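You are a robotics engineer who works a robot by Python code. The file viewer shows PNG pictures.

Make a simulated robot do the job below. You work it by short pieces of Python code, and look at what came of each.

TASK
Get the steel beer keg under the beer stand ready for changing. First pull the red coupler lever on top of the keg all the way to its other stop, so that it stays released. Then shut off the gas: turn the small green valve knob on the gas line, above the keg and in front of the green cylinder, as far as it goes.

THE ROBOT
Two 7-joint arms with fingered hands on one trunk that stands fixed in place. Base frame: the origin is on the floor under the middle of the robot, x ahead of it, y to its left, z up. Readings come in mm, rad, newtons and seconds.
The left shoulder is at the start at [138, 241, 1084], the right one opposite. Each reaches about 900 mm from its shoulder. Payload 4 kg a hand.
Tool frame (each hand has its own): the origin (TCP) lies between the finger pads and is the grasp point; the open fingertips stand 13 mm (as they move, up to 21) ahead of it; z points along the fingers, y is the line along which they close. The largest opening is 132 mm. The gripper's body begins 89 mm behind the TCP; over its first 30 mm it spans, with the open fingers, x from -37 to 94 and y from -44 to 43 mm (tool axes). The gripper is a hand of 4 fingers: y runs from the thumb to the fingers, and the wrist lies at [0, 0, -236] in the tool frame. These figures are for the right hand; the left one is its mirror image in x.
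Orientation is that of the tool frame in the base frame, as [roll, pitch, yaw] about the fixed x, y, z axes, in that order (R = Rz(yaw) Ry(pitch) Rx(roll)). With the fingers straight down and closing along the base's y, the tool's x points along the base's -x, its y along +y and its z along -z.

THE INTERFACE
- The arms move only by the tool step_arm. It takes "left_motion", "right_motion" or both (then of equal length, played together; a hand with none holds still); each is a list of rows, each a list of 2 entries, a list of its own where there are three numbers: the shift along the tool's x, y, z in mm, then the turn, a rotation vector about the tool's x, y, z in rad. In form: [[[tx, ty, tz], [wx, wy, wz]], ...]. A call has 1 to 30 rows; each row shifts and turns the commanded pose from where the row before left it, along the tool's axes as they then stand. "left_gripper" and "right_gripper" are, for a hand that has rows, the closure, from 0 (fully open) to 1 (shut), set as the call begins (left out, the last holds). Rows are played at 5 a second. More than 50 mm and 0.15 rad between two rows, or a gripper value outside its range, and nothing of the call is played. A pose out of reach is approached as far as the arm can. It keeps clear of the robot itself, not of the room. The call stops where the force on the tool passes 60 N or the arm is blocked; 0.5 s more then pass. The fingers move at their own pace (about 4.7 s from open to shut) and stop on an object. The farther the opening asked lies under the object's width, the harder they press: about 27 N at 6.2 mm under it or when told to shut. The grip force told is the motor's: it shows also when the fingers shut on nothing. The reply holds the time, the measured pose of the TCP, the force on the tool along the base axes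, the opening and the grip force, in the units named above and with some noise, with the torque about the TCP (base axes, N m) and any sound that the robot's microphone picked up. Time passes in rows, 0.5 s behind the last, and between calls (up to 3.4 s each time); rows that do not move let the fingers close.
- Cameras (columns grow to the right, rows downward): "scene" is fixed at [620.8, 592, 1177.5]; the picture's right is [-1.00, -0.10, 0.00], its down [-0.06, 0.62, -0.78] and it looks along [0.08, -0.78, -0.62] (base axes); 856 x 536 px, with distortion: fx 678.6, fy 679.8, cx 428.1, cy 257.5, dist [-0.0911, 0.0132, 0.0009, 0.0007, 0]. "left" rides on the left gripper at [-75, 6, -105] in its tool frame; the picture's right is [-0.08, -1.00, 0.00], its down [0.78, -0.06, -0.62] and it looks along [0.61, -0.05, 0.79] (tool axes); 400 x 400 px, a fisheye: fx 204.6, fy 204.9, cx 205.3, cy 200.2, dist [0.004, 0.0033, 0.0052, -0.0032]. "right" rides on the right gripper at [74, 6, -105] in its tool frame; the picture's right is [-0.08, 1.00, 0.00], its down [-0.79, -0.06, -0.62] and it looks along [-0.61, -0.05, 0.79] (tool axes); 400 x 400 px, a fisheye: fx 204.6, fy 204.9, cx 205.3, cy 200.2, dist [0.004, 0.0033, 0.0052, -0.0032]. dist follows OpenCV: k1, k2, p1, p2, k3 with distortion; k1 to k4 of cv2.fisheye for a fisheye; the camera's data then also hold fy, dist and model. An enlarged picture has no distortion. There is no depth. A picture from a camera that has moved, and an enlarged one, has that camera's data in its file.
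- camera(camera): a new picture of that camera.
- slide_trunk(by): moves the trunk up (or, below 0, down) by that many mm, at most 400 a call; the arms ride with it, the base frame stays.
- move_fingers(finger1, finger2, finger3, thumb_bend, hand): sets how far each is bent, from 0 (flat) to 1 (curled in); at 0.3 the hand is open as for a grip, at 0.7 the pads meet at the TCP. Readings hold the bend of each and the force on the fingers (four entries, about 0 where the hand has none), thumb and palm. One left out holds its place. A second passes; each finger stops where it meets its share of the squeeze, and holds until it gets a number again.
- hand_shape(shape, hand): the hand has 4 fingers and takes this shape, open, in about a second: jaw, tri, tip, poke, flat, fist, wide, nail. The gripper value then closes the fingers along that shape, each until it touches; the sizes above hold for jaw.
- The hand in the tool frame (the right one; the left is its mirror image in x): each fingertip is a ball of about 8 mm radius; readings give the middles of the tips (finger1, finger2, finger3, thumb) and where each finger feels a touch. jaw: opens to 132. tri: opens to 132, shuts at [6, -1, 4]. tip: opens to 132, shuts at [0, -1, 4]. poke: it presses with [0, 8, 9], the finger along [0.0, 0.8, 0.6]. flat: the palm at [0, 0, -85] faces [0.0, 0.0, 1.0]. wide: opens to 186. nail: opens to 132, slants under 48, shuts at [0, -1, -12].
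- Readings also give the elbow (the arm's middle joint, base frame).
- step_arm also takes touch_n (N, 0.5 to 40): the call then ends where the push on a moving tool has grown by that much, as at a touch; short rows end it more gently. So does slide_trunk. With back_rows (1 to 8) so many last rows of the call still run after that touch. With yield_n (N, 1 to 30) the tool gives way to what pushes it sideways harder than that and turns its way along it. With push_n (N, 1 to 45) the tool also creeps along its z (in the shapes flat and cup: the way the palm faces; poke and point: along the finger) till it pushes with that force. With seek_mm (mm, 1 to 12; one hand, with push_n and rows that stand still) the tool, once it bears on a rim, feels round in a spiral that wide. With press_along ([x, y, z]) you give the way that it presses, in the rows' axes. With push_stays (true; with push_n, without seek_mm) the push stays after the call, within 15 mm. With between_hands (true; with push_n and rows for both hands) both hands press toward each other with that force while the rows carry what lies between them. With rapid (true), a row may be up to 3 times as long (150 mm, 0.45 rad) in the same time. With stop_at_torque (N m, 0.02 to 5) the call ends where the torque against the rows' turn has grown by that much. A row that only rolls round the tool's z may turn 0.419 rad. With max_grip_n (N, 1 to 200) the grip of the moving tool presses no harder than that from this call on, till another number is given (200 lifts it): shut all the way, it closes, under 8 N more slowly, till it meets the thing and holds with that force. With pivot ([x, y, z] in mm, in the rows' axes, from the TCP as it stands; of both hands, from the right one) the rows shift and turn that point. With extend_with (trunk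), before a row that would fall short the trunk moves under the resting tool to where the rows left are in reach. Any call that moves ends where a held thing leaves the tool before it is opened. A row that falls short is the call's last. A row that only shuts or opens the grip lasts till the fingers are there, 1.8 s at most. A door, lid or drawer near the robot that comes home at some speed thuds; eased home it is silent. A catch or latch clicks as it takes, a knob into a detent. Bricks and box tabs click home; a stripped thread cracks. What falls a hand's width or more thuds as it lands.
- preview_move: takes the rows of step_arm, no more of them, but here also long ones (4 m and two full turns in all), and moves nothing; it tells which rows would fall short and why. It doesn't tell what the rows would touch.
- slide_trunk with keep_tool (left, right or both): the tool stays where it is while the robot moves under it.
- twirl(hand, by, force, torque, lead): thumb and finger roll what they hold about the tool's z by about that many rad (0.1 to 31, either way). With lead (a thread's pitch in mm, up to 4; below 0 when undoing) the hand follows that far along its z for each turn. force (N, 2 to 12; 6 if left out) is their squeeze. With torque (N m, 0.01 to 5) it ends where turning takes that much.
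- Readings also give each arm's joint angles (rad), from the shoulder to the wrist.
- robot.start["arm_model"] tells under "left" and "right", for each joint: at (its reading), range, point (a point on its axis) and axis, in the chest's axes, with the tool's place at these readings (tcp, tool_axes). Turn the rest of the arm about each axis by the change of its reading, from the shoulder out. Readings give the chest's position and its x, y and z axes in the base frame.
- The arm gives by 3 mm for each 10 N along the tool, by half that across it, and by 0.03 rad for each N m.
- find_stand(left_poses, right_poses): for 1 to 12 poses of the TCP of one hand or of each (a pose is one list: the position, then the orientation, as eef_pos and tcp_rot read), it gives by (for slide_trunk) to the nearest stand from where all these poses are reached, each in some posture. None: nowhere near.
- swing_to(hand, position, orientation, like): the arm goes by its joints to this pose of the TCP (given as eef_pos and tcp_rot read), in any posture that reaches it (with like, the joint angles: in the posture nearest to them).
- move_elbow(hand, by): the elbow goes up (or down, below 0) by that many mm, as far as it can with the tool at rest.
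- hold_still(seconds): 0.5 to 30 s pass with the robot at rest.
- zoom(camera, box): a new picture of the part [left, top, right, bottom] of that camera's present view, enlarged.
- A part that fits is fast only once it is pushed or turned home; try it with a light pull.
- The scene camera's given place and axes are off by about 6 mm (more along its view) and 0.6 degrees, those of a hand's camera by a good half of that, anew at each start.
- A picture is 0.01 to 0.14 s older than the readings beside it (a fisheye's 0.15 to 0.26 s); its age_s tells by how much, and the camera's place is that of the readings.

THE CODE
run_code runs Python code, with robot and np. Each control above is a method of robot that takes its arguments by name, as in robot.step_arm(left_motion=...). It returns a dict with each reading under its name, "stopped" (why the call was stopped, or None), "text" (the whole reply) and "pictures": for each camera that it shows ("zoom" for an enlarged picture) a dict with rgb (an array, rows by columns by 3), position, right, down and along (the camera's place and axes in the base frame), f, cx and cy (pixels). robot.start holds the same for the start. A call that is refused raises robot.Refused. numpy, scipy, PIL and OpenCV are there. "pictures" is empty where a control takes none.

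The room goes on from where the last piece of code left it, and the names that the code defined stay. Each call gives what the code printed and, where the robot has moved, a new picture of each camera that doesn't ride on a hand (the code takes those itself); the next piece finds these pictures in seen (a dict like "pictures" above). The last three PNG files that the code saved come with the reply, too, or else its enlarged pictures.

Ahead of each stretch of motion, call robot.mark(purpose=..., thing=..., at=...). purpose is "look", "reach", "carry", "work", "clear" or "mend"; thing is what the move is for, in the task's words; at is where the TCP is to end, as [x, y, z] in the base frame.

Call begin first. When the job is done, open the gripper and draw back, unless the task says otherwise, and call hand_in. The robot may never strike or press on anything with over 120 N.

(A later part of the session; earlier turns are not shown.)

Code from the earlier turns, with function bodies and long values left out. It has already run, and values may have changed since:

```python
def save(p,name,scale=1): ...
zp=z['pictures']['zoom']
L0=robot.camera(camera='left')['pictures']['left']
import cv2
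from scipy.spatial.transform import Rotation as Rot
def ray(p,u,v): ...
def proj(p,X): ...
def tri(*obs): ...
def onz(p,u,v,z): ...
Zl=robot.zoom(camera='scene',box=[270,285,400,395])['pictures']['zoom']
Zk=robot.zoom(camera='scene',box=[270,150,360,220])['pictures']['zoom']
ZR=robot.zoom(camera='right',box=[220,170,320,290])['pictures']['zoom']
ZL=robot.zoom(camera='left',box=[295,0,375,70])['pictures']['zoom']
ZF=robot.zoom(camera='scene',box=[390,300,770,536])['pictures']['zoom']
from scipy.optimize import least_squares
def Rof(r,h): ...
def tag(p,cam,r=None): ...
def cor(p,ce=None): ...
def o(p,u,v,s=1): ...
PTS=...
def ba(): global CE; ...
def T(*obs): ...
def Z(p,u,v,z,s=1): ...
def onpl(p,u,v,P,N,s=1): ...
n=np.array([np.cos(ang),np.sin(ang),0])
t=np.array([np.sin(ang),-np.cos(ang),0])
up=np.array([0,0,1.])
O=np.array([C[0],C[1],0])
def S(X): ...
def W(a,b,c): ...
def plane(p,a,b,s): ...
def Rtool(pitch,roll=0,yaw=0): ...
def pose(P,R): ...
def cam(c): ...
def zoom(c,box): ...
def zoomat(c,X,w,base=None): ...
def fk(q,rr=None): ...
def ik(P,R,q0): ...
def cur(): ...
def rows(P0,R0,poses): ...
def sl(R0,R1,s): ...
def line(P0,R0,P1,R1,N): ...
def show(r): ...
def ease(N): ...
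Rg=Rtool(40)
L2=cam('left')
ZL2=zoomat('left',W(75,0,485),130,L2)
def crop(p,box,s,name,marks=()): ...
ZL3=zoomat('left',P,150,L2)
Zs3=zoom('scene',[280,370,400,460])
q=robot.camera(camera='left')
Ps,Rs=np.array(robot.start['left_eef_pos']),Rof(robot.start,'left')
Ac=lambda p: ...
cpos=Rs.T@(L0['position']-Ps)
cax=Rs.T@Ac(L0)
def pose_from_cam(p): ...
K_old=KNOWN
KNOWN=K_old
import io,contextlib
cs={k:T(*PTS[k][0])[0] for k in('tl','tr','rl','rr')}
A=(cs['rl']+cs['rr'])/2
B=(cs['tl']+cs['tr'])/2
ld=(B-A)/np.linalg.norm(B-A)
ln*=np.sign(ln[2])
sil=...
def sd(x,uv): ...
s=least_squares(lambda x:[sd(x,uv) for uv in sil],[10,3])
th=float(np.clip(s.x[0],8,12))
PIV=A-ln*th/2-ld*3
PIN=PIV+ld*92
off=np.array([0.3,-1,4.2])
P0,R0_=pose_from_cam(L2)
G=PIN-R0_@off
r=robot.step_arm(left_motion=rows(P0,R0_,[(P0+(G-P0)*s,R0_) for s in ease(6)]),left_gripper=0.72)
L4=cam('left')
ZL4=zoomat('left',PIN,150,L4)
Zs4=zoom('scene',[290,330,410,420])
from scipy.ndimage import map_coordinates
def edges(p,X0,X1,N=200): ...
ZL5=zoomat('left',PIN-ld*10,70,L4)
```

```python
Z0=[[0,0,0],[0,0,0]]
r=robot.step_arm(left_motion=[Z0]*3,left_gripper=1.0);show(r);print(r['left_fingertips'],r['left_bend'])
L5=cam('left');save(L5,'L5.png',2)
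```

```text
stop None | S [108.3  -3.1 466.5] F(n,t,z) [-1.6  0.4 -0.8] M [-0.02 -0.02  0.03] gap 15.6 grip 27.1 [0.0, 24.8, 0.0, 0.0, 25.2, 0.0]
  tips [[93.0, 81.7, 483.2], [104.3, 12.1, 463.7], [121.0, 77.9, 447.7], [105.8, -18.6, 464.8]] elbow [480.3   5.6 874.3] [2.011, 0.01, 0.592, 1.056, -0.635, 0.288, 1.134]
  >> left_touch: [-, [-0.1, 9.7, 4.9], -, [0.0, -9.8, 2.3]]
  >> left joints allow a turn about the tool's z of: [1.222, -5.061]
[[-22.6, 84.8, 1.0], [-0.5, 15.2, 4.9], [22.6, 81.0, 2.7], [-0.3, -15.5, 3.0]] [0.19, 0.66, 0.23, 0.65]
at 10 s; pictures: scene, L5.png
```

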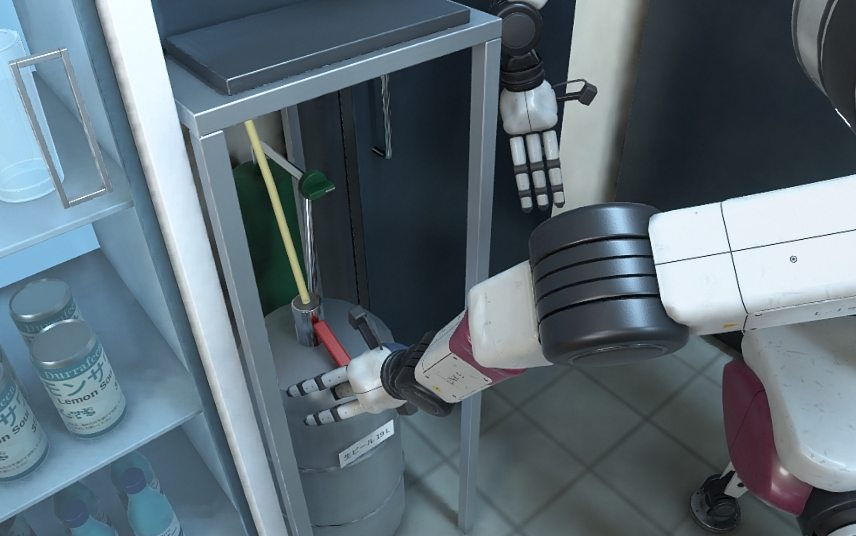

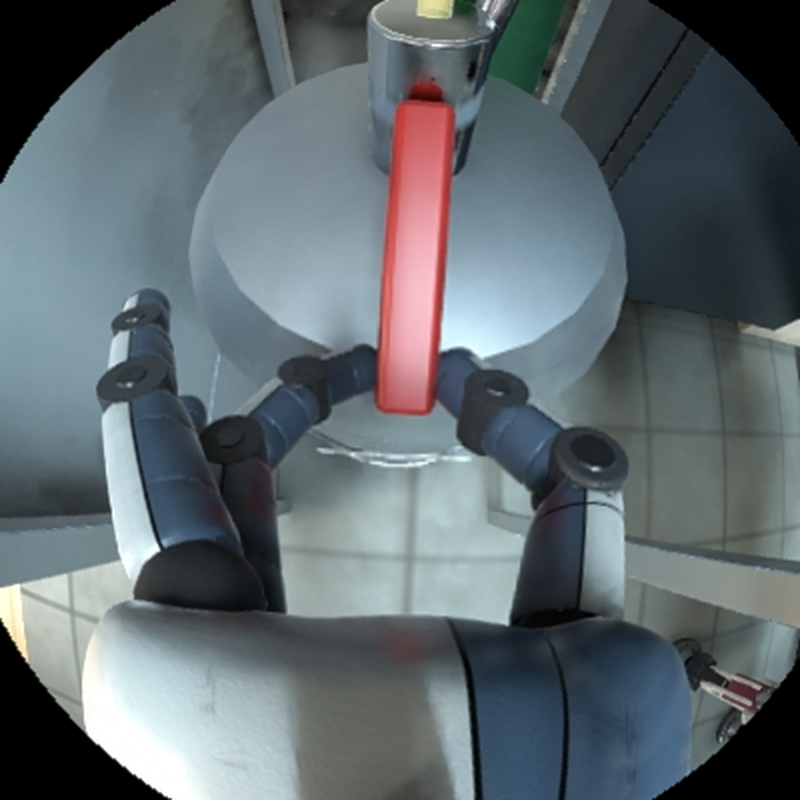

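```python
off=np.array([-0.3,0,3.7])
def pinch(r): return np.array(r['left_eef_pos'])+Rof(r,'left')@off
def polar(X): d=X-PIV;return round(float(np.hypot(d@n,d[2])),1),round(float(np.degrees(np.arctan2(d[2],d@n))),1)
rad0,a0=polar(pinch(r));print(rad0,a0)
def arcP(a,rad=None): a=np.radians(a);return PIV+(rad or rad0)*(n*np.cos(a)+up*np.sin(a))
Rh=cur()[1]
robot.mark(purpose='work',thing='red coupler lever',at=[float(v) for v in arcP(35)-Rh@off])
aa=np.linspace(a0,5,8)
r=robot.step_arm(left_motion=rows(arcP(a0),Rh,[(arcP(a),Rh) for a in aa[1:]]),touch_n=22);show(r);print(polar(pinch(r)))
L6=cam('left');save(L6,'L6.png',2)
Zs6=zoom('scene',[270,270,410,380]);crop(Zs6,(0,0,856,536),1,'c.png',[PIV,pinch(r)])
```

```text
91.0 -24.4
stop None | S [117.5  -2.  507.1] F(n,t,z) [  3.3   0.4 -15.2] M [-0.08  0.09  0.02] gap 15.4 grip 27.0 [0.1, 23.9, 0.0, 0.1, 24.0, 0.1]
  tips [[101.1, 79.7, 523.1], [113.5, 13.2, 504.3], [129.4, 75.8, 487.5], [115.0, -17.5, 505.4]] elbow [477.9  20.9 923.9] [2.166, 0.024, 0.529, 1.255, -0.51, 0.351, 1.096]
  >> left_touch: [-, [0.5, 10.0, 5.8], -, [0.5, -9.5, 3.3]]
  >> left joints allow a turn about the tool's z of: [1.047, -4.887]
(92.1, 1.9)
at 12 s; pictures: scene, L6.png, c.png
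```

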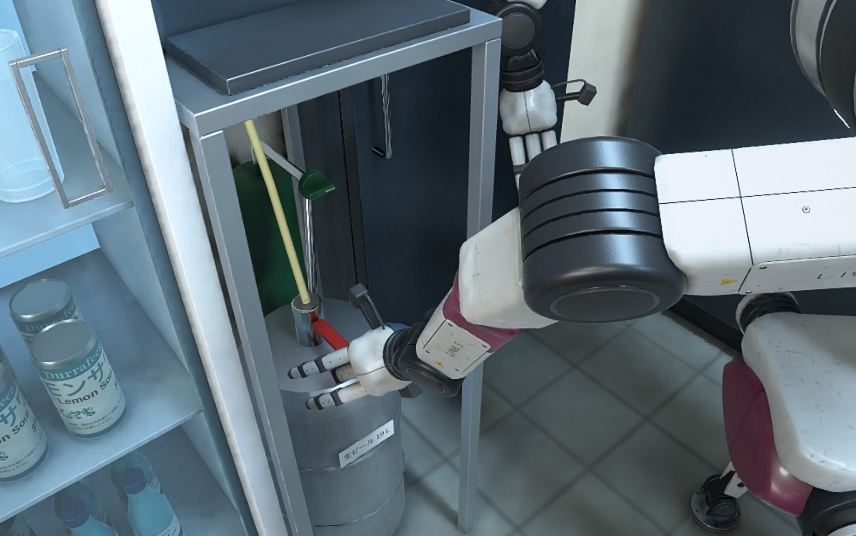

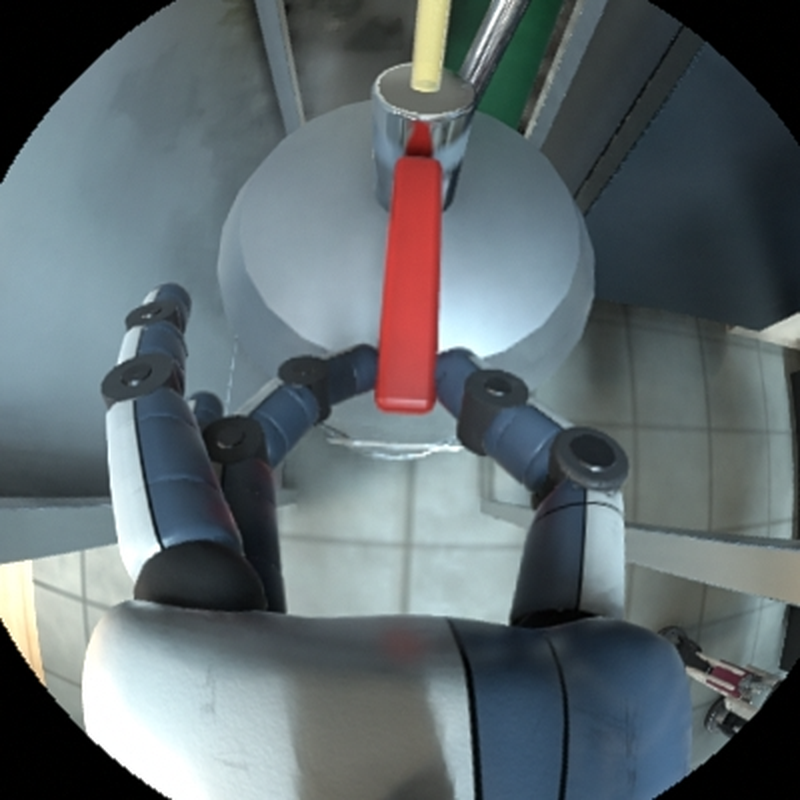

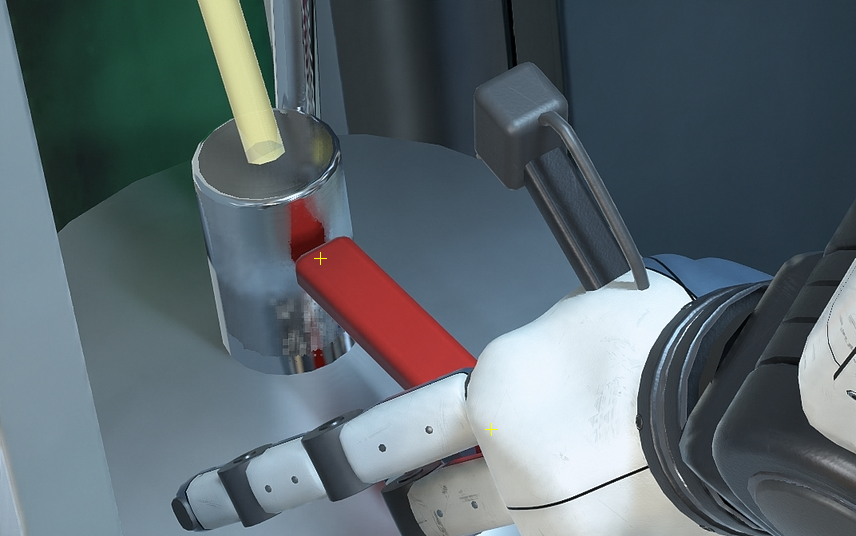

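```python
def ft(r):
    a=np.radians(polar(pinch(r))[1]);F=np.array(r['left_contact_force']);return 'radial %.1f tangential %.1f'%(F@(n*np.cos(a)+up*np.sin(a)),F@(-n*np.sin(a)+up*np.cos(a)))
aa=np.linspace(5,45,11)
r=robot.step_arm(left_motion=rows(arcP(5),Rh,[(arcP(a,rad0+1.0*(a-5)/40),Rh) for a in aa[1:]]),touch_n=11);show(r);print(polar(pinch(r)),ft(r))
L7=cam('left');save(L7,'L7.png',2)
Zs7=zoom('scene',[270,250,430,380]);crop(Zs7,(0,0,856,536),1,'c.png',[PIV,pinch(r)])
```

```text
stop stopped in row 4 (left hand): the held thing left the tool; the commanded pose is now the measured one | S [112.4  -2.8 535.3] F(n,t,z) [-0.5 -0.1 -0.1] M [ 0.01  0.01 -0.02] gap 4.2 grip 0.0 [0.0, 0.0, 0.0, 0.0, 0.0, 0.0]
  tips [[103.8, 95.0, 557.4], [109.6, 3.9, 533.2], [133.5, 95.4, 523.4], [109.7, -13.7, 533.1]] elbow [470.8  18.2 947.3] [2.234, 0.014, 0.51, 1.307, -0.492, 0.358, 1.126]
  >> left joints allow a turn about the tool's z of: [1.047, -4.887]
  >> stopped in row 4 (left hand): the held thing left the tool; the commanded pose is now the measured one
(92.3, 19.8) radial -0.5 tangential 0.1
at 13 s; pictures: scene, L7.png, c.png
```

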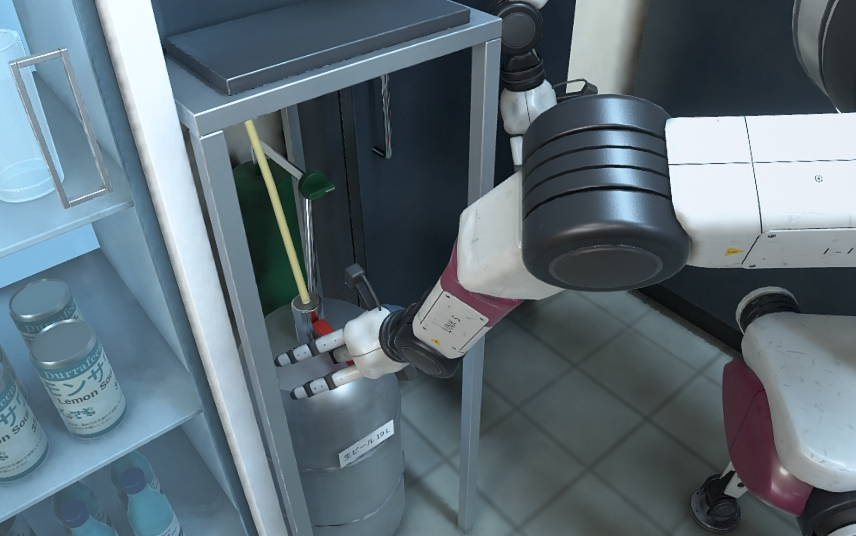

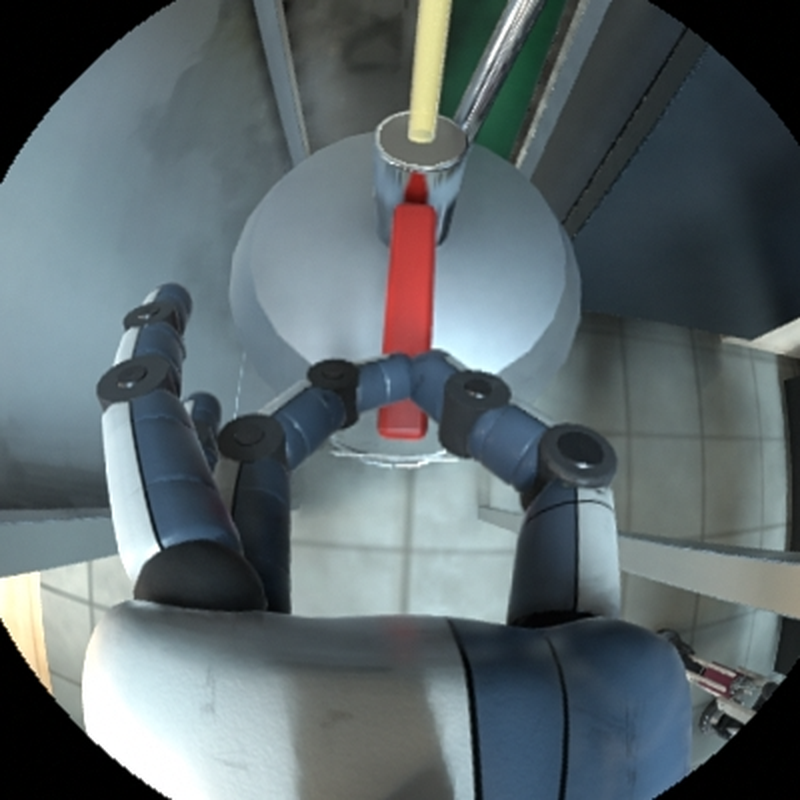

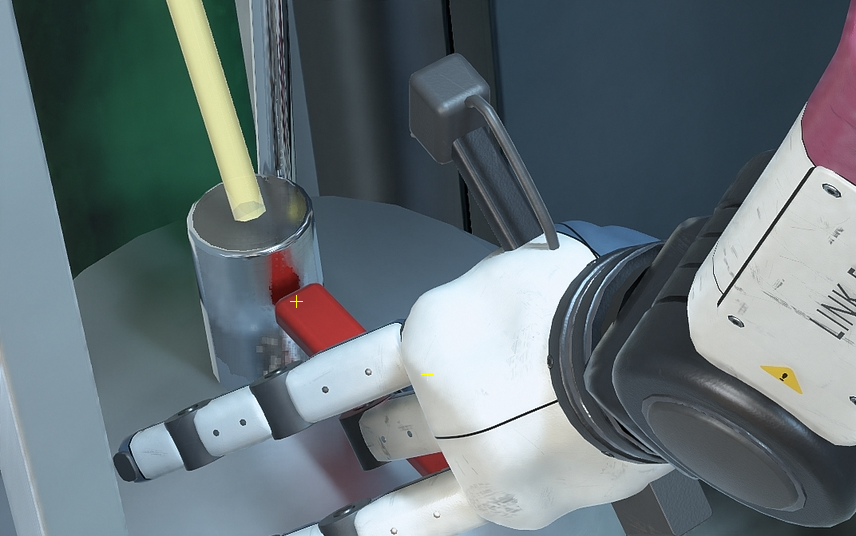

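```python
ZL7=zoomat('left',arcP(0,90),120,L7)
def lev(a,L_=102.3,h=5.2,w=0): 
    a=np.radians(a);return PIV+L_*(n*np.cos(a)+up*np.sin(a))+h*(-n*np.sin(a)+up*np.cos(a))+w*t
crop(ZL7,(0,0,400,400),2,'b.png',[lev(a,w=w) for a in(-10,0,10) for w in(-6.2,6.2)])
crop(Zs7,(200,230,560,536),3,'c.png',[lev(a,L_,w=6.2) for a in(-10,0,10) for L_ in(3,30,102.3)])
print(polar(onpl(L7,402,428,PIV,t,2)))
```

```text
(109.1, -29.4)
at 13 s; pictures: b.png, c.png
```

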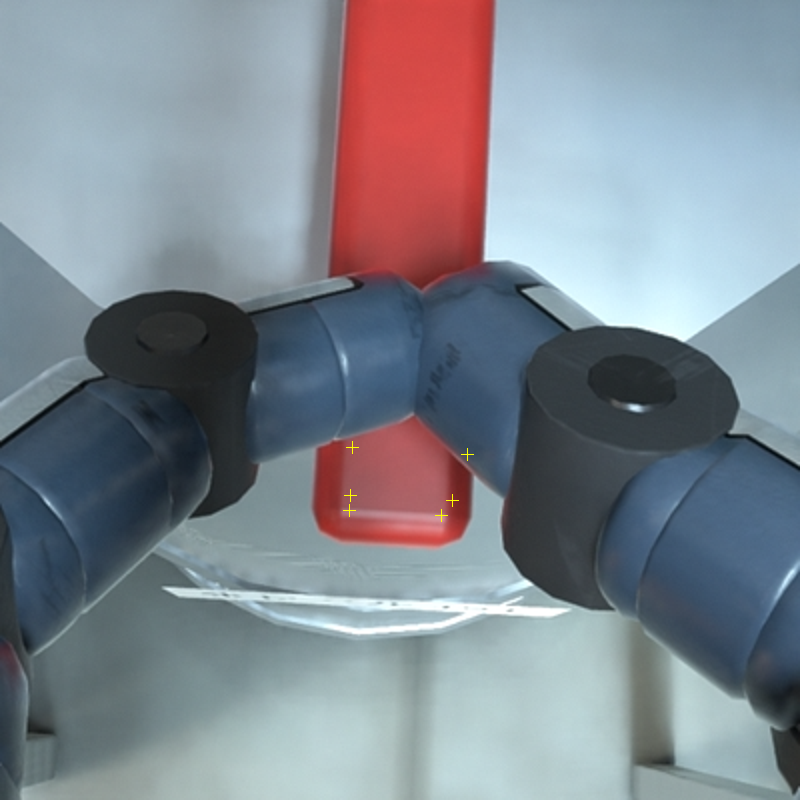

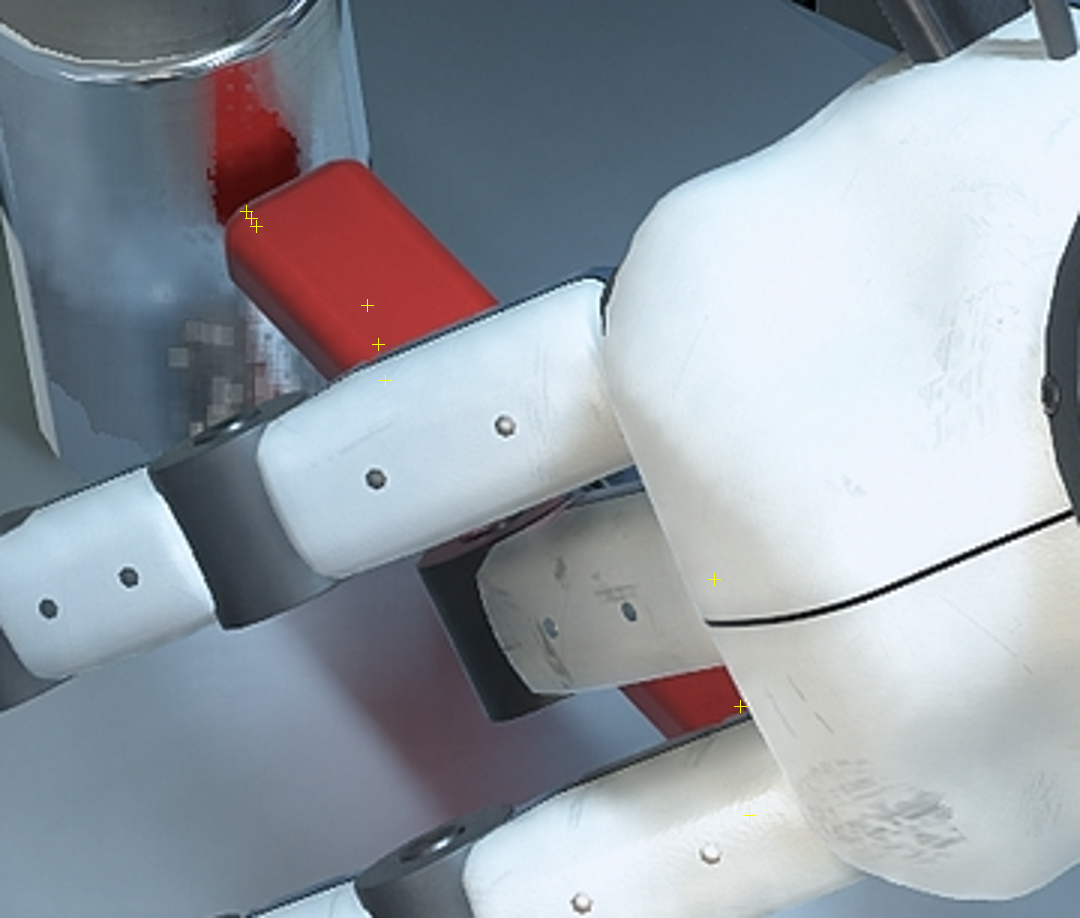

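```python
def levang(p,sil,s=1,a0=0):
    def sd(ang,uv):
        a,d=ray(cor(p),*o(p,*uv,s)[1:]);an=np.radians(ang);l=n*np.cos(an)+up*np.sin(an);m=-n*np.sin(an)+up*np.cos(an)
        c=PIV+l*52.7;ss=(c-a)@d+np.linspace(-80,80,1601);Pp=a+ss[:,None]*d-c
        qq=np.abs(np.c_[Pp@l,Pp@t,Pp@m])-[49.5,6.6,2]
        return (np.linalg.norm(np.maximum(qq,0),axis=1)+np.minimum(qq.max(1),0)-3.2).min()
    A_=np.arange(-30,90,0.5);e=[sum(sd(a,uv)**2 for uv in sil) for a in A_];i=np.argmin(e);return A_[i],round(e[i],2)
print('before',levang(Zs6,[(405,388),(476,360),(350,333)]))
print('now',levang(Zs7,[(200+u/3,230+v/3) for u,v in[(665,735),(622,689),(330,378),(497,302)]]))
rad1,a1=polar(pinch(r));Rh=cur()[1];X0=pinch(r)
off2=np.array([0,-1.5,3.7])
robot.mark(purpose='mend',thing='red coupler lever',at=[float(v) for v in arcP(-20,86)-Rh@off2])
ss=[.03,.08,.15,.24,.34,.46,.59,.72,.85,.95,1]
ps=[(arcP(a1+(-20-a1)*s,rad1+(86-rad1)*s)+t*((X0-PIV)@t*(1-s)+1.2*s),Rh) for s in ss]
r=robot.step_arm(left_motion=rows(X0,Rh,ps),left_gripper=0.71,touch_n=6);show(r);print(polar(pinch(r)),ft(r))
L8=cam('left');save(L8,'L8.png',2)
Zs8=zoom('scene',[270,270,410,380]);crop(Zs8,(0,0,856,536),1,'c.png',[PIV,pinch(r)])
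```

```text
before (np.float64(1.5), np.float64(0.49))
now (np.float64(-2.0), np.float64(0.3))
stop None | S [106.5  -1.6 475.2] F(n,t,z) [ 1.  -0.7  0. ] M [-0.01 -0.04 -0.02] gap 38.7 grip 0.1 [0.0, 0.1, 0.0, 0.1, 0.0, 0.0]
  tips [[101.6, 101.6, 500.9], [104.0, 25.7, 471.5], [130.8, 101.2, 465.2], [103.9, -30.7, 472.8]] elbow [478.9   7.8 879. ] [2.032, 0.01, 0.588, 1.07, -0.634, 0.29, 1.143]
  >> left joints allow a turn about the tool's z of: [1.222, -5.061]
(86.0, -19.6) radial 0.9 tangential 0.3
at 16 s; pictures: scene, L8.png, c.png
```

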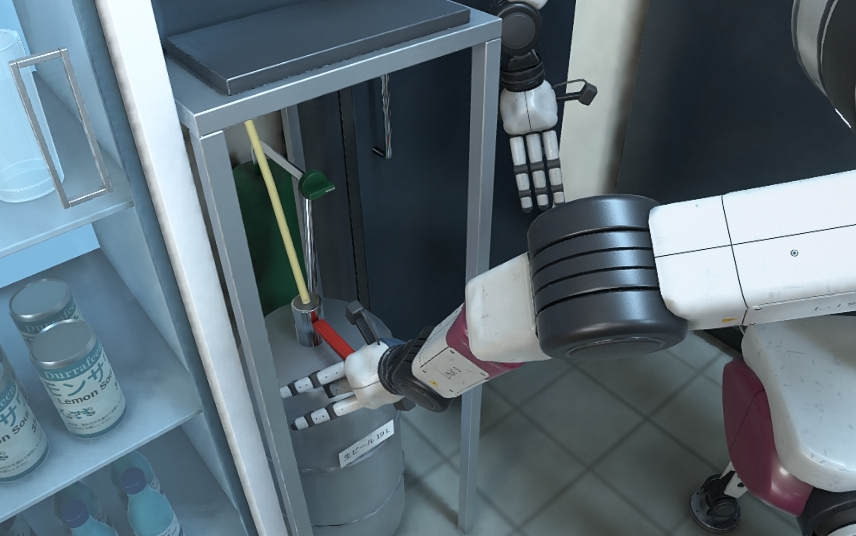

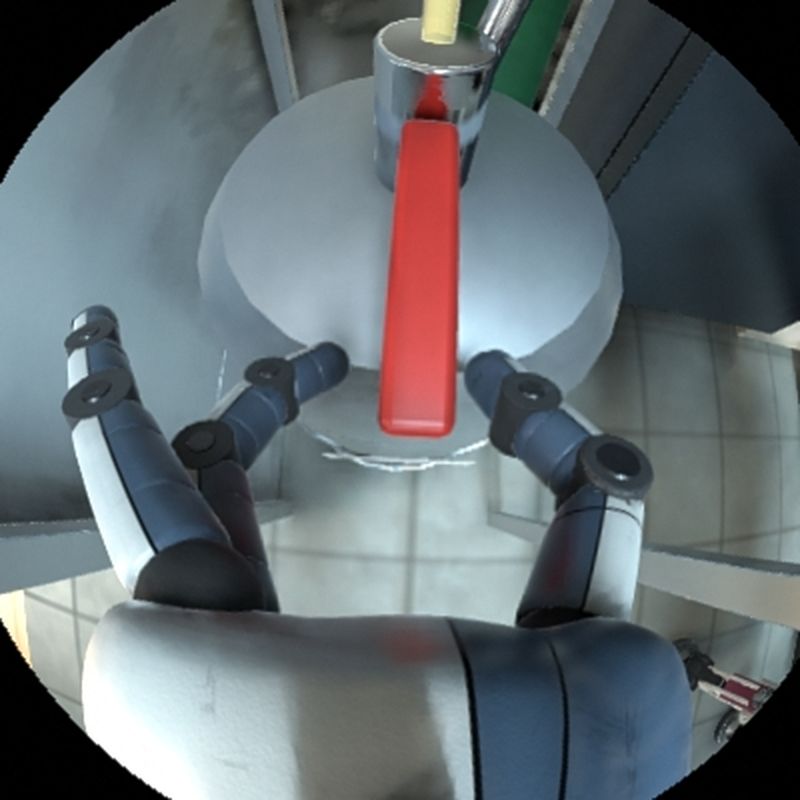

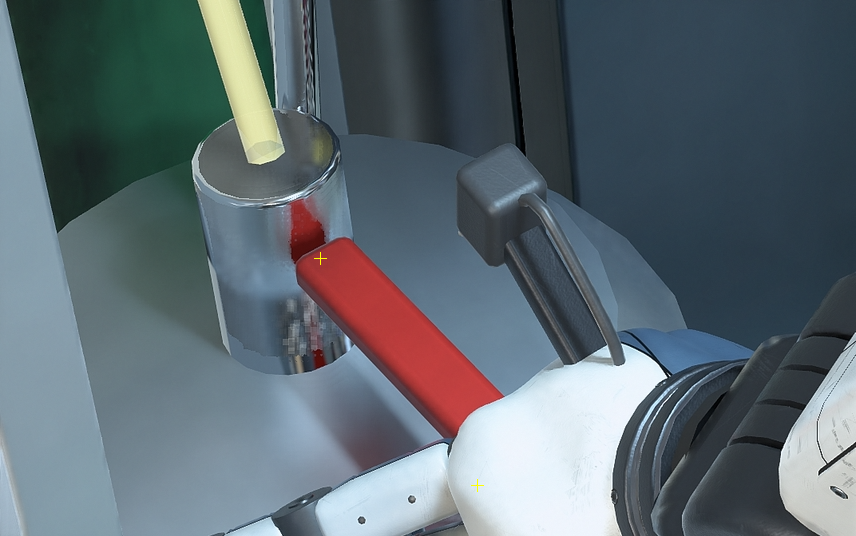

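```python
print('now',levang(Zs8,[(449,433),(500,396),(350,336)]))
robot.mark(purpose='work',thing='red coupler lever',at=[float(v) for v in arcP(30,86)-Rh@off2])
ps=[(arcP(-20+7*s,86)-t*1.2*s,Rh) for s in np.arange(1,8)/7]
r=robot.step_arm(left_motion=rows(arcP(-20,86),Rh,ps),left_gripper=1.0);show(r);print(polar(pinch(r)),ft(r))
if not r['stopped']:
    aa=np.linspace(-13,12,7)
    r=robot.step_arm(left_motion=rows(arcP(-13,86),Rh,[(arcP(a,86),Rh) for a in aa[1:]]),touch_n=26);show(r);print(polar(pinch(r)),ft(r))
L9=cam('left');save(L9,'L9.png',2)
Zs9=zoom('scene',[270,270,410,380]);crop(Zs9,(0,0,856,536),1,'c.png',[PIV,pinch(r)])
```

```text
now (np.float64(-1.0), np.float64(4.28))
stop None | S [109.7  -2.8 483.6] F(n,t,z) [ 0.7 -1.6 -0.3] M [ 0.02  0.02 -0.01] gap 0.0 grip 2.8 [0.0, 0.0, 0.0, 0.0, 0.7, 0.0]
  tips [[101.0, 96.1, 506.4], [105.9, 2.6, 480.7], [130.6, 92.5, 471.2], [106.7, -12.6, 479.7]] elbow [479.4  10.3 893.3] [2.07, 0.01, 0.562, 1.126, -0.59, 0.316, 1.129]
  >> left_touch: [-, -, -, [-0.3, -10.0, -14.9]]
  >> left joints allow a turn about the tool's z of: [1.222, -4.887]
(86.7, -13.6) radial 0.8 tangential -0.1
stop stopped in row 5 (left hand): the force on the tool changed by as much as was asked; the commanded pose now lies on the row's line, as far along as the tool got | S [112.9  -5.5 492.2] F(n,t,z) [ -2.8  -2.1 -12.3] M [ 0.01 -0.01  0.  ] gap 0.0 grip 26.9 [0.0, 0.0, 0.1, 0.0, 0.0, 0.0]
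  tips [[94.9, 71.7, 506.8], [109.6, -1.8, 489.4], [124.7, 72.3, 472.3], [110.8, -15.1, 489.6]] elbow [474.9  13.3 904.8] [2.107, 0.009, 0.545, 1.175, -0.546, 0.326, 1.114]
  >> left joints allow a turn about the tool's z of: [1.222, -4.887]
  >> stopped in row 5 (left hand): the force on the tool changed by as much as was asked; the commanded pose now lies on the row's line, as far along as the tool got
(88.2, -7.7) radial -1.2 tangential -12.6
at 20 s; pictures: scene, L9.png, c.png
```

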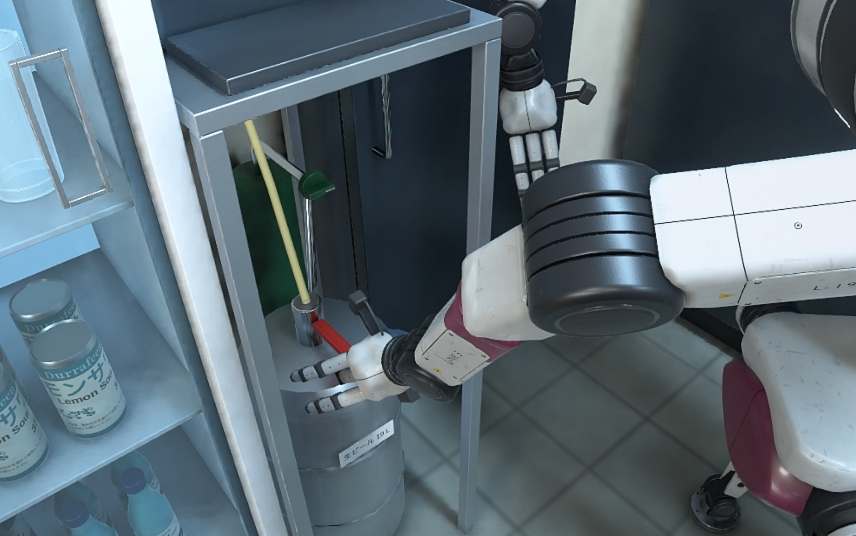

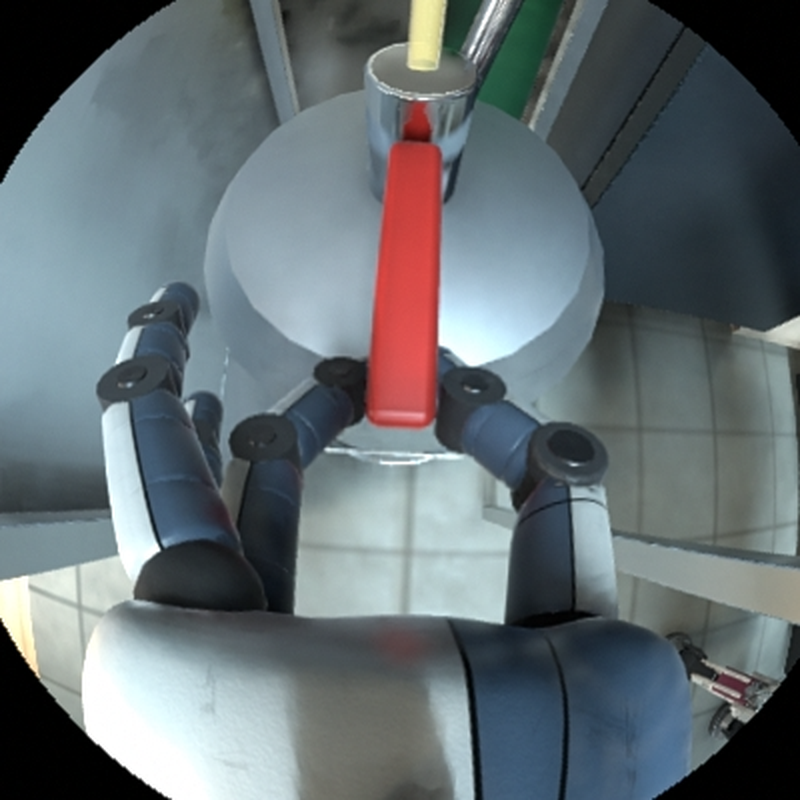

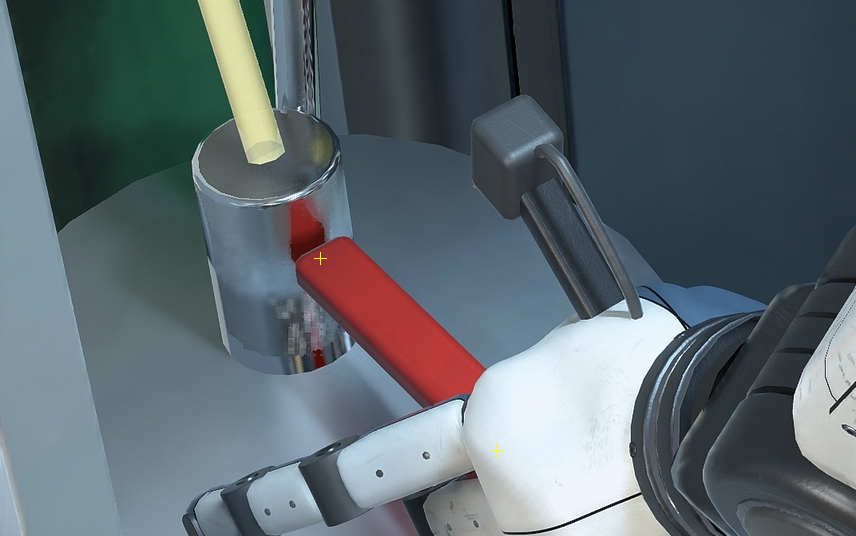

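```python
def autosil(p,rowsR,rowsL=()):
    im=p['rgb'].astype(float);red=cv2.GaussianBlur(im[...,0]-im[...,1],(0,0),0.8);out=[]
    for v in rowsR:
        i=np.where(red[v]>45)[0]
        if len(i): j=i[-1];out.append((j+(red[v,j]-45)/(red[v,j]-red[v,j+1]),v))
    return out
for nm,p in dict(Zs6=Zs6,Zs8=Zs8,Zs9=Zs9).items():
    sil=autosil(p,range(255,356,10));k=np.polyfit([s[1] for s in sil],[s[0] for s in sil],1)
    P_,N_=plane(p,(np.polyval(k,255),255),(np.polyval(k,355),355),1);d=np.cross(N_,t);d*=np.sign(d@n)
    print(nm,np.degrees(np.arctan2(d[2],d@n)).round(2),levang(p,sil[-3:]))
sil=autosil(Zl,range(190,430,10));k=np.polyfit([s[1] for s in sil],[s[0] for s in sil],1)
P_,N_=plane(Zl,(np.polyval(k,255),255),(np.polyval(k,355),355),1);d=np.cross(N_,t);d*=np.sign(d@n);print(np.degrees(np.arctan2(d[2],d@n)).round(2))
print(r['text'])
```

```text
Zs6 0.82 (np.float64(1.0), np.float64(0.0))
Zs8 -2.24 (np.float64(-2.0), np.float64(0.01))
Zs9 0.82 (np.float64(1.0), np.float64(0.0))
-24.13
clock: 20.1
left_eef_pos: [787.9, -41.5, 492.2]
left_tcp_rot: [3.137, 0.86, 2.354]
left_contact_force: [0.5, -3.5, -12.3]
left_wrist_torque: [-0.01, 0.0, 0.0]
left_finger_gap: 0.0
left_grip_force: 26.9
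left_shape: tip
left_bend: [0.26, 0.72, 0.26, 0.71]
left_finger forces: [0.0, 0.0, 0.1, 0.0, 0.0, 0.0]
left_fingertips: [[-22.7, 77.2, 4.3], [0.0, 3.7, 4.3], [22.9, 77.8, 4.2], [0.6, -9.6, 3.2]]
left_joint angles: [2.107, 0.009, 0.545, 1.175, -0.546, 0.326, 1.114]
left_elbow: [545.2, 227.8, 904.8]
right_eef_pos: [541.0, -307.1, 646.7]
right_tcp_rot: [-3.139, -0.237, 3.141]
right_contact_force: [0.3, -0.2, 0.0]
right_wrist_torque: [-0.01, 0.0, 0.01]
right_finger_gap: 131.8
right_grip_force: 0.0
right_shape: jaw
right_bend: [0.3, 0.3, 0.3, 0.3]
right_finger forces: [0.0, 0.0, 0.1, 0.0, 0.1, 0.0]
right_fingertips: [[23.4, 73.6, 4.5], [0.4, 73.6, 4.9], [-23.5, 73.7, 5.2], [0.4, -74.6, 4.4]]
right_joint angles: [2.955, 0.22, -0.04, 2.011, -0.325, -0.511, -1.449]
right_elbow: [481.9, -314.6, 1172.5]
left joints allow a turn about the tool's z of: [1.222, -4.887]
trunk travel left (down, up): [-1.0, 350.0]
chest position: [193.5, 0.3, 992.3]
chest axes: [[0.7799, 0.0002, -0.6259], [0.0, 1.0, 0.0003], [0.6259, -0.0002, 0.7799]]
stopped in row 5 (left hand): the force on the tool changed by as much as was asked; the commanded pose now lies on the row's line, as far along as the tool got
at 20 s; pictures: none, as the robot has not moved
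```

```python
robot.mark(purpose='clear',thing='red coupler lever',at=r['left_eef_pos'])
r=robot.hand_shape(shape='jaw',hand='left');show(r)
def lever_now():
    p=zoom('scene',[270,270,410,380]);sil=autosil(p,range(255,356,10));k=np.polyfit([s[1] for s in sil],[s[0] for s in sil],1)
    P_,N_=plane(p,(np.polyval(k,255),255),(np.polyval(k,355),355),1);d=np.cross(N_,t);d*=np.sign(d@n)
    return np.degrees(np.arctan2(d[2],d@n)).round(2),p
a,p=lever_now();print('lever',a);save(p,'c.png')
# knob geometry
mo=T(*PTS['mo'][0])[0];print(S(mo))
for nm,uv in dict(ftl=(388,345),fbl=(392,378),ftr=(578,270),fbr=(582,303)).items(): print(nm,S(onpl(Zk,*uv,mo,n)))
for nm,uv in dict(a=(345,299),b=(522,230)).items(): print(nm,S(Z(Zk,*uv,mo[2]+5.5)))
P_,N_=plane(zp,(404,142),(414,322),1)
for uv in[(303,470),(322,350),(340,240)]: print('pipe',S(onpl(ZR,*uv,P_,N_,2)))
KN=W(-21.5,-61.8,677.1)
Rk=Rtool(0,90);P0,R0_=cur();PREK=KN+n*42
ctrl=[P0,W(135,-5,570),W(45,-25,665),PREK]
bez=lambda s:(1-s)**3*ctrl[0]+3*s*(1-s)**2*ctrl[1]+3*s*s*(1-s)*ctrl[2]+s**3*ctrl[3]
ps=[(bez(s),sl(R0_,Rk,s)) for s in ease(17)]
rw=rows(P0,R0_,ps);print(max(np.linalg.norm(x[0]) for x in rw),max(np.linalg.norm(x[1]) for x in rw))
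import itertools
def boxpts(lo,hi): return np.array(list(itertools.product(*[np.linspace(a,b,5) for a,b in zip(lo,hi)])))
HP=np.vstack([boxpts([-100,-15,-135],[-35,25,-88]),boxpts([-40,-85,-70],[40,82,13]),boxpts([-45,-45,-280],[60,45,-70])])
def dbox(Q,lo,hi): return np.linalg.norm(np.maximum(np.maximum(np.array(lo)-Q,Q-np.array(hi)),0),axis=1).min().round()
def clear(P,R):
    Q=(P+HP@R.T)-O;Q=np.c_[Q@n,Q@t,Q[:,2]]
    return dict(legR=dbox(Q,[174,-168,0],[198,-144,930]),legL=dbox(Q,[174,137,0],[198,160,930]),lever=dbox(Q,[22,-14,497],[128,7,509]),coupler=dbox(Q,[-25,-27,445],[22,20,528]))
q=np.array(r['left_joint angles'])
for P,R in ps:
    q,e=ik(P,R,q);print(S(P),[float(v) for v in clear(P,R).values()],q.round(2),S(fk(q)[2][5]))
print(robot.preview_move(left_motion=rw+[[[0,0,45],[0,0,0]],[[0,0,0],[0,0,1.7]],[[0,0,0],[0,0,-1.7]],[[0,0,0],[0,0,-1.7]]])['text'])
```

```text
stop None | S [113.   -3.7 494.7] F(n,t,z) [-1.2  0.6  0.7] M [0.03 0.06 0.  ] gap 131.6 grip 0.0 [0.0, 0.0, 0.1, 0.1, 0.1, 0.0]
  tips [[94.6, 70.1, 508.8], [107.3, 62.9, 489.8], [124.4, 70.1, 474.5], [107.8, -69.4, 490.4]] elbow [478.3  13.  905.1] [2.114, 0.012, 0.543, 1.183, -0.545, 0.33, 1.112]
lever 0.8
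[-21.4 -81.5 677.1]
ftl [-21.4 -41.7 682.3]
fbl [-21.4 -41.6 675.5]
ftr [-21.4 -81.4 681.8]
fbr [-21.4 -81.4 674.8]
a [-39.  -43.6 682.6]
b [-38.3 -80.5 682.6]
pipe [-53.2 -52.1 640.3]
pipe [-36.2 -37.  575.3]
pipe [-16.8 -20.  502.5]
19.528317468928623 0.12907795545907105
[114.7  -3.8 501.4] [54.0, 58.0, 0.0, 57.0] [ 2.14 -0.    0.51  1.22 -0.52  0.38  1.08] [296.6  -8.3 652.1]
[116.   -4.2 510.8] [52.0, 57.0, 0.0, 59.0] [ 2.17 -0.02  0.46  1.27 -0.48  0.45  1.03] [301.5 -13.5 657. ]
[116.4  -5.  522.5] [48.0, 57.0, 0.0, 63.0] [ 2.21 -0.05  0.42  1.32 -0.44  0.53  0.97] [306.1 -19.8 662.6]
[115.1  -6.2 536.2] [43.0, 58.0, 0.0, 68.0] [ 2.25 -0.08  0.39  1.37 -0.41  0.61  0.9 ] [309.8 -26.6 668.6]
[111.8  -7.9 551.6] [38.0, 60.0, 4.0, 75.0] [ 2.28 -0.11  0.35  1.41 -0.37  0.69  0.83] [311.8 -33.6 674.7]
[106.2 -10.3 568. ] [35.0, 65.0, 14.0, 80.0] [ 2.31 -0.14  0.32  1.44 -0.35  0.77  0.76] [311.9 -40.5 680.3]
[ 98.6 -13.5 584.8] [34.0, 71.0, 20.0, 78.0] [ 2.33 -0.18  0.3   1.45 -0.33  0.84  0.68] [310.  -46.8 685.2]
[ 89.3 -17.3 601.5] [30.0, 80.0, 34.0, 75.0] [ 2.35 -0.22  0.27  1.46 -0.31  0.91  0.6 ] [306.  -52.2 689. ]
[ 78.9 -21.8 617.4] [18.0, 90.0, 36.0, 70.0] [ 2.36 -0.26  0.24  1.45 -0.3   0.96  0.53] [300.5 -56.6 691.7]
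[ 68.  -26.8 631.9] [8.0, 103.0, 39.0, 58.0] [ 2.36 -0.3   0.22  1.43 -0.3   1.01  0.46] [293.8 -59.9 692.9]
[ 57.3 -32.3 644.6] [4.0, 111.0, 46.0, 48.0] [ 2.36 -0.33  0.19  1.4  -0.3   1.06  0.39] [286.7 -62.1 692.9]
[ 47.4 -38.  655.1] [8.0, 116.0, 54.0, 43.0] [ 2.35 -0.36  0.16  1.37 -0.31  1.09  0.33] [279.5 -63.3 691.6]
[ 38.8 -43.7 663.3] [10.0, 122.0, 62.0, 45.0] [ 2.34 -0.39  0.13  1.33 -0.32  1.12  0.27] [272.9 -63.7 689.3]
[ 31.8 -49.3 669.3] [13.0, 128.0, 70.0, 50.0] [ 2.32 -0.4   0.12  1.3  -0.34  1.15  0.21] [267.1 -63.5 686.3]
[ 26.5 -54.3 673.4] [16.0, 133.0, 76.0, 56.0] [ 2.31 -0.4   0.12  1.27 -0.37  1.16  0.14] [262.5 -63.  683. ]
[ 22.8 -58.6 675.8] [17.0, 136.0, 81.0, 61.0] [ 2.29 -0.4   0.11  1.24 -0.39  1.17  0.09] [259.1 -62.3 679.7]
[ 20.5 -61.8 677.1] [18.0, 139.0, 83.0, 64.0] [ 2.28 -0.4   0.11  1.22 -0.41  1.18  0.06] [256.8 -61.8 677.1]
every row is in reach
left fingertips at the last pose, as now bent (base frame): [[902.0, -127.0, 692.0], [897.0, -135.0, 670.0], [898.0, -131.0, 647.0], [803.0, -229.0, 688.0]]
at 21 s; pictures: scene, c.png
```

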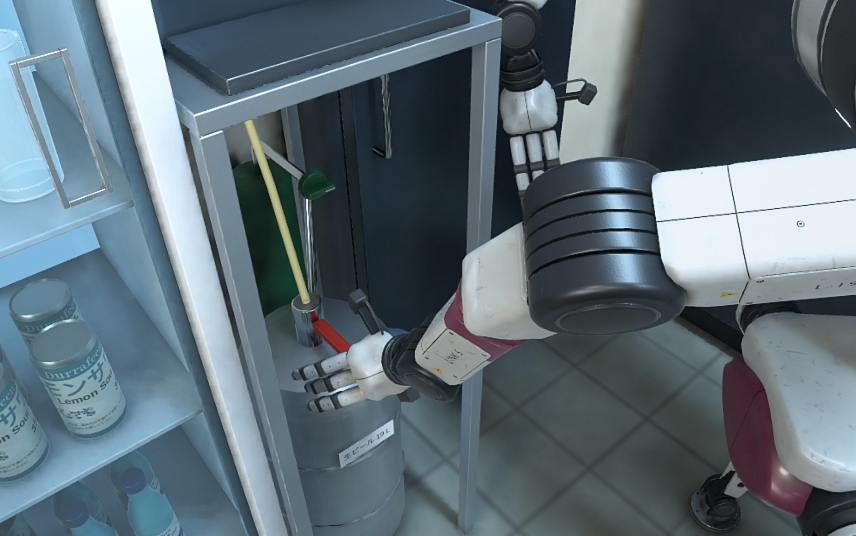

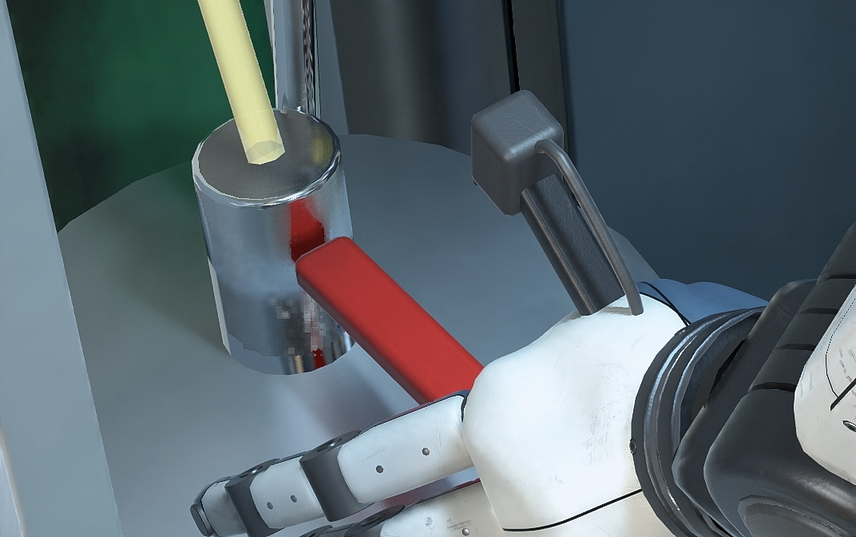

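```python
PREK=KN+n*34
ctrl=[P0,W(130,5,590),W(20,10,672),PREK]
E0=Rtool(40).T@R0_
def sm(x): x=np.clip(x,0,1);return x
ps=[(bez(s),Rtool(40*(1-s),90*sm((s-0.08)/0.92))@sl(E0,np.eye(3),s)) for s in ease(17)]
rw=rows(P0,R0_,ps);print(max(np.linalg.norm(x[0]) for x in rw),max(np.linalg.norm(x[1]) for x in rw))
cl=np.array([[float(v) for v in clear(P,R).values()] for P,R in ps]);print(cl.T)
pv=robot.preview_move(left_motion=rw)['text'];print(pv)
if cl[:,:2].min()>=20 and pv.startswith('every'):
    robot.mark(purpose='reach',thing='green valve knob',at=[float(v) for v in KN-n*3])
    r=robot.step_arm(left_motion=rw,left_gripper=0.74);show(r);print(r['left_fingertips'],S(PREK),Rot.from_matrix(Rk.T@cur()[1]).as_rotvec())
    L10=cam('left');save(L10,'L10.png',2)
    ZL10=zoomat('left',KN,110,L10);crop(ZL10,(0,0,400,400),2,'b.png',[KN,mo,T(*PTS['mi'][0])[0]])
    Zs10=zoom('scene',[270,140,410,240]);crop(Zs10,(0,0,856,536),1,'c.png',[KN])
```

```text
19.994122335702535 0.14100837626173904
[[ 56.  57.  58.  56.  54.  53.  54.  56.  58.  47.  36.  27.  22.  21.
   24.  25.  26.]
 [ 58.  57.  53.  50.  47.  46.  52.  62.  68.  71.  79.  87.  97. 108.
  120. 131. 139.]
 [  0.   0.   0.   0.  12.  18.  30.  37.  38.  42.  49.  57.  65.  71.
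   77.  81.  83.]
 [ 57.  59.  63.  70.  76.  79.  76.  70.  61.  48.  41.  40.  45.  52.
   57.  61.  64.]]
every row is in reach
left fingertips at the last pose, as now bent (base frame): [[805.0, -170.0, 753.0], [823.0, -156.0, 747.0], [838.0, -138.0, 753.0], [824.0, -156.0, 612.0]]
stop None | S [ 12.3 -61.5 679.6] F(n,t,z) [ 0.7 -0.1  0.2] M [-0.   -0.01 -0.01] gap 34.3 grip 0.0 [0.0, 0.1, 0.1, 0.0, 0.1, 0.0]
  tips [[7.7, -85.2, 704.2], [7.4, -62.1, 704.6], [7.7, -39.0, 704.9], [9.0, -61.5, 653.5]] elbow [429.5 -42.9 941.6] [2.224, -0.222, 0.396, 1.189, -0.614, 1.066, -0.136]
  >> left joints allow a turn about the tool's z of: [0.175, -3.665]
[[-23.7, 24.6, 4.9], [-0.6, 24.9, 5.2], [22.5, 25.2, 4.9], [0.0, -26.1, 3.0]] [ 12.5 -61.8 677.1] [-0.01079652 -0.00040356  0.00099784]
at 25 s; pictures: scene, L10.png, b.png, c.png
```

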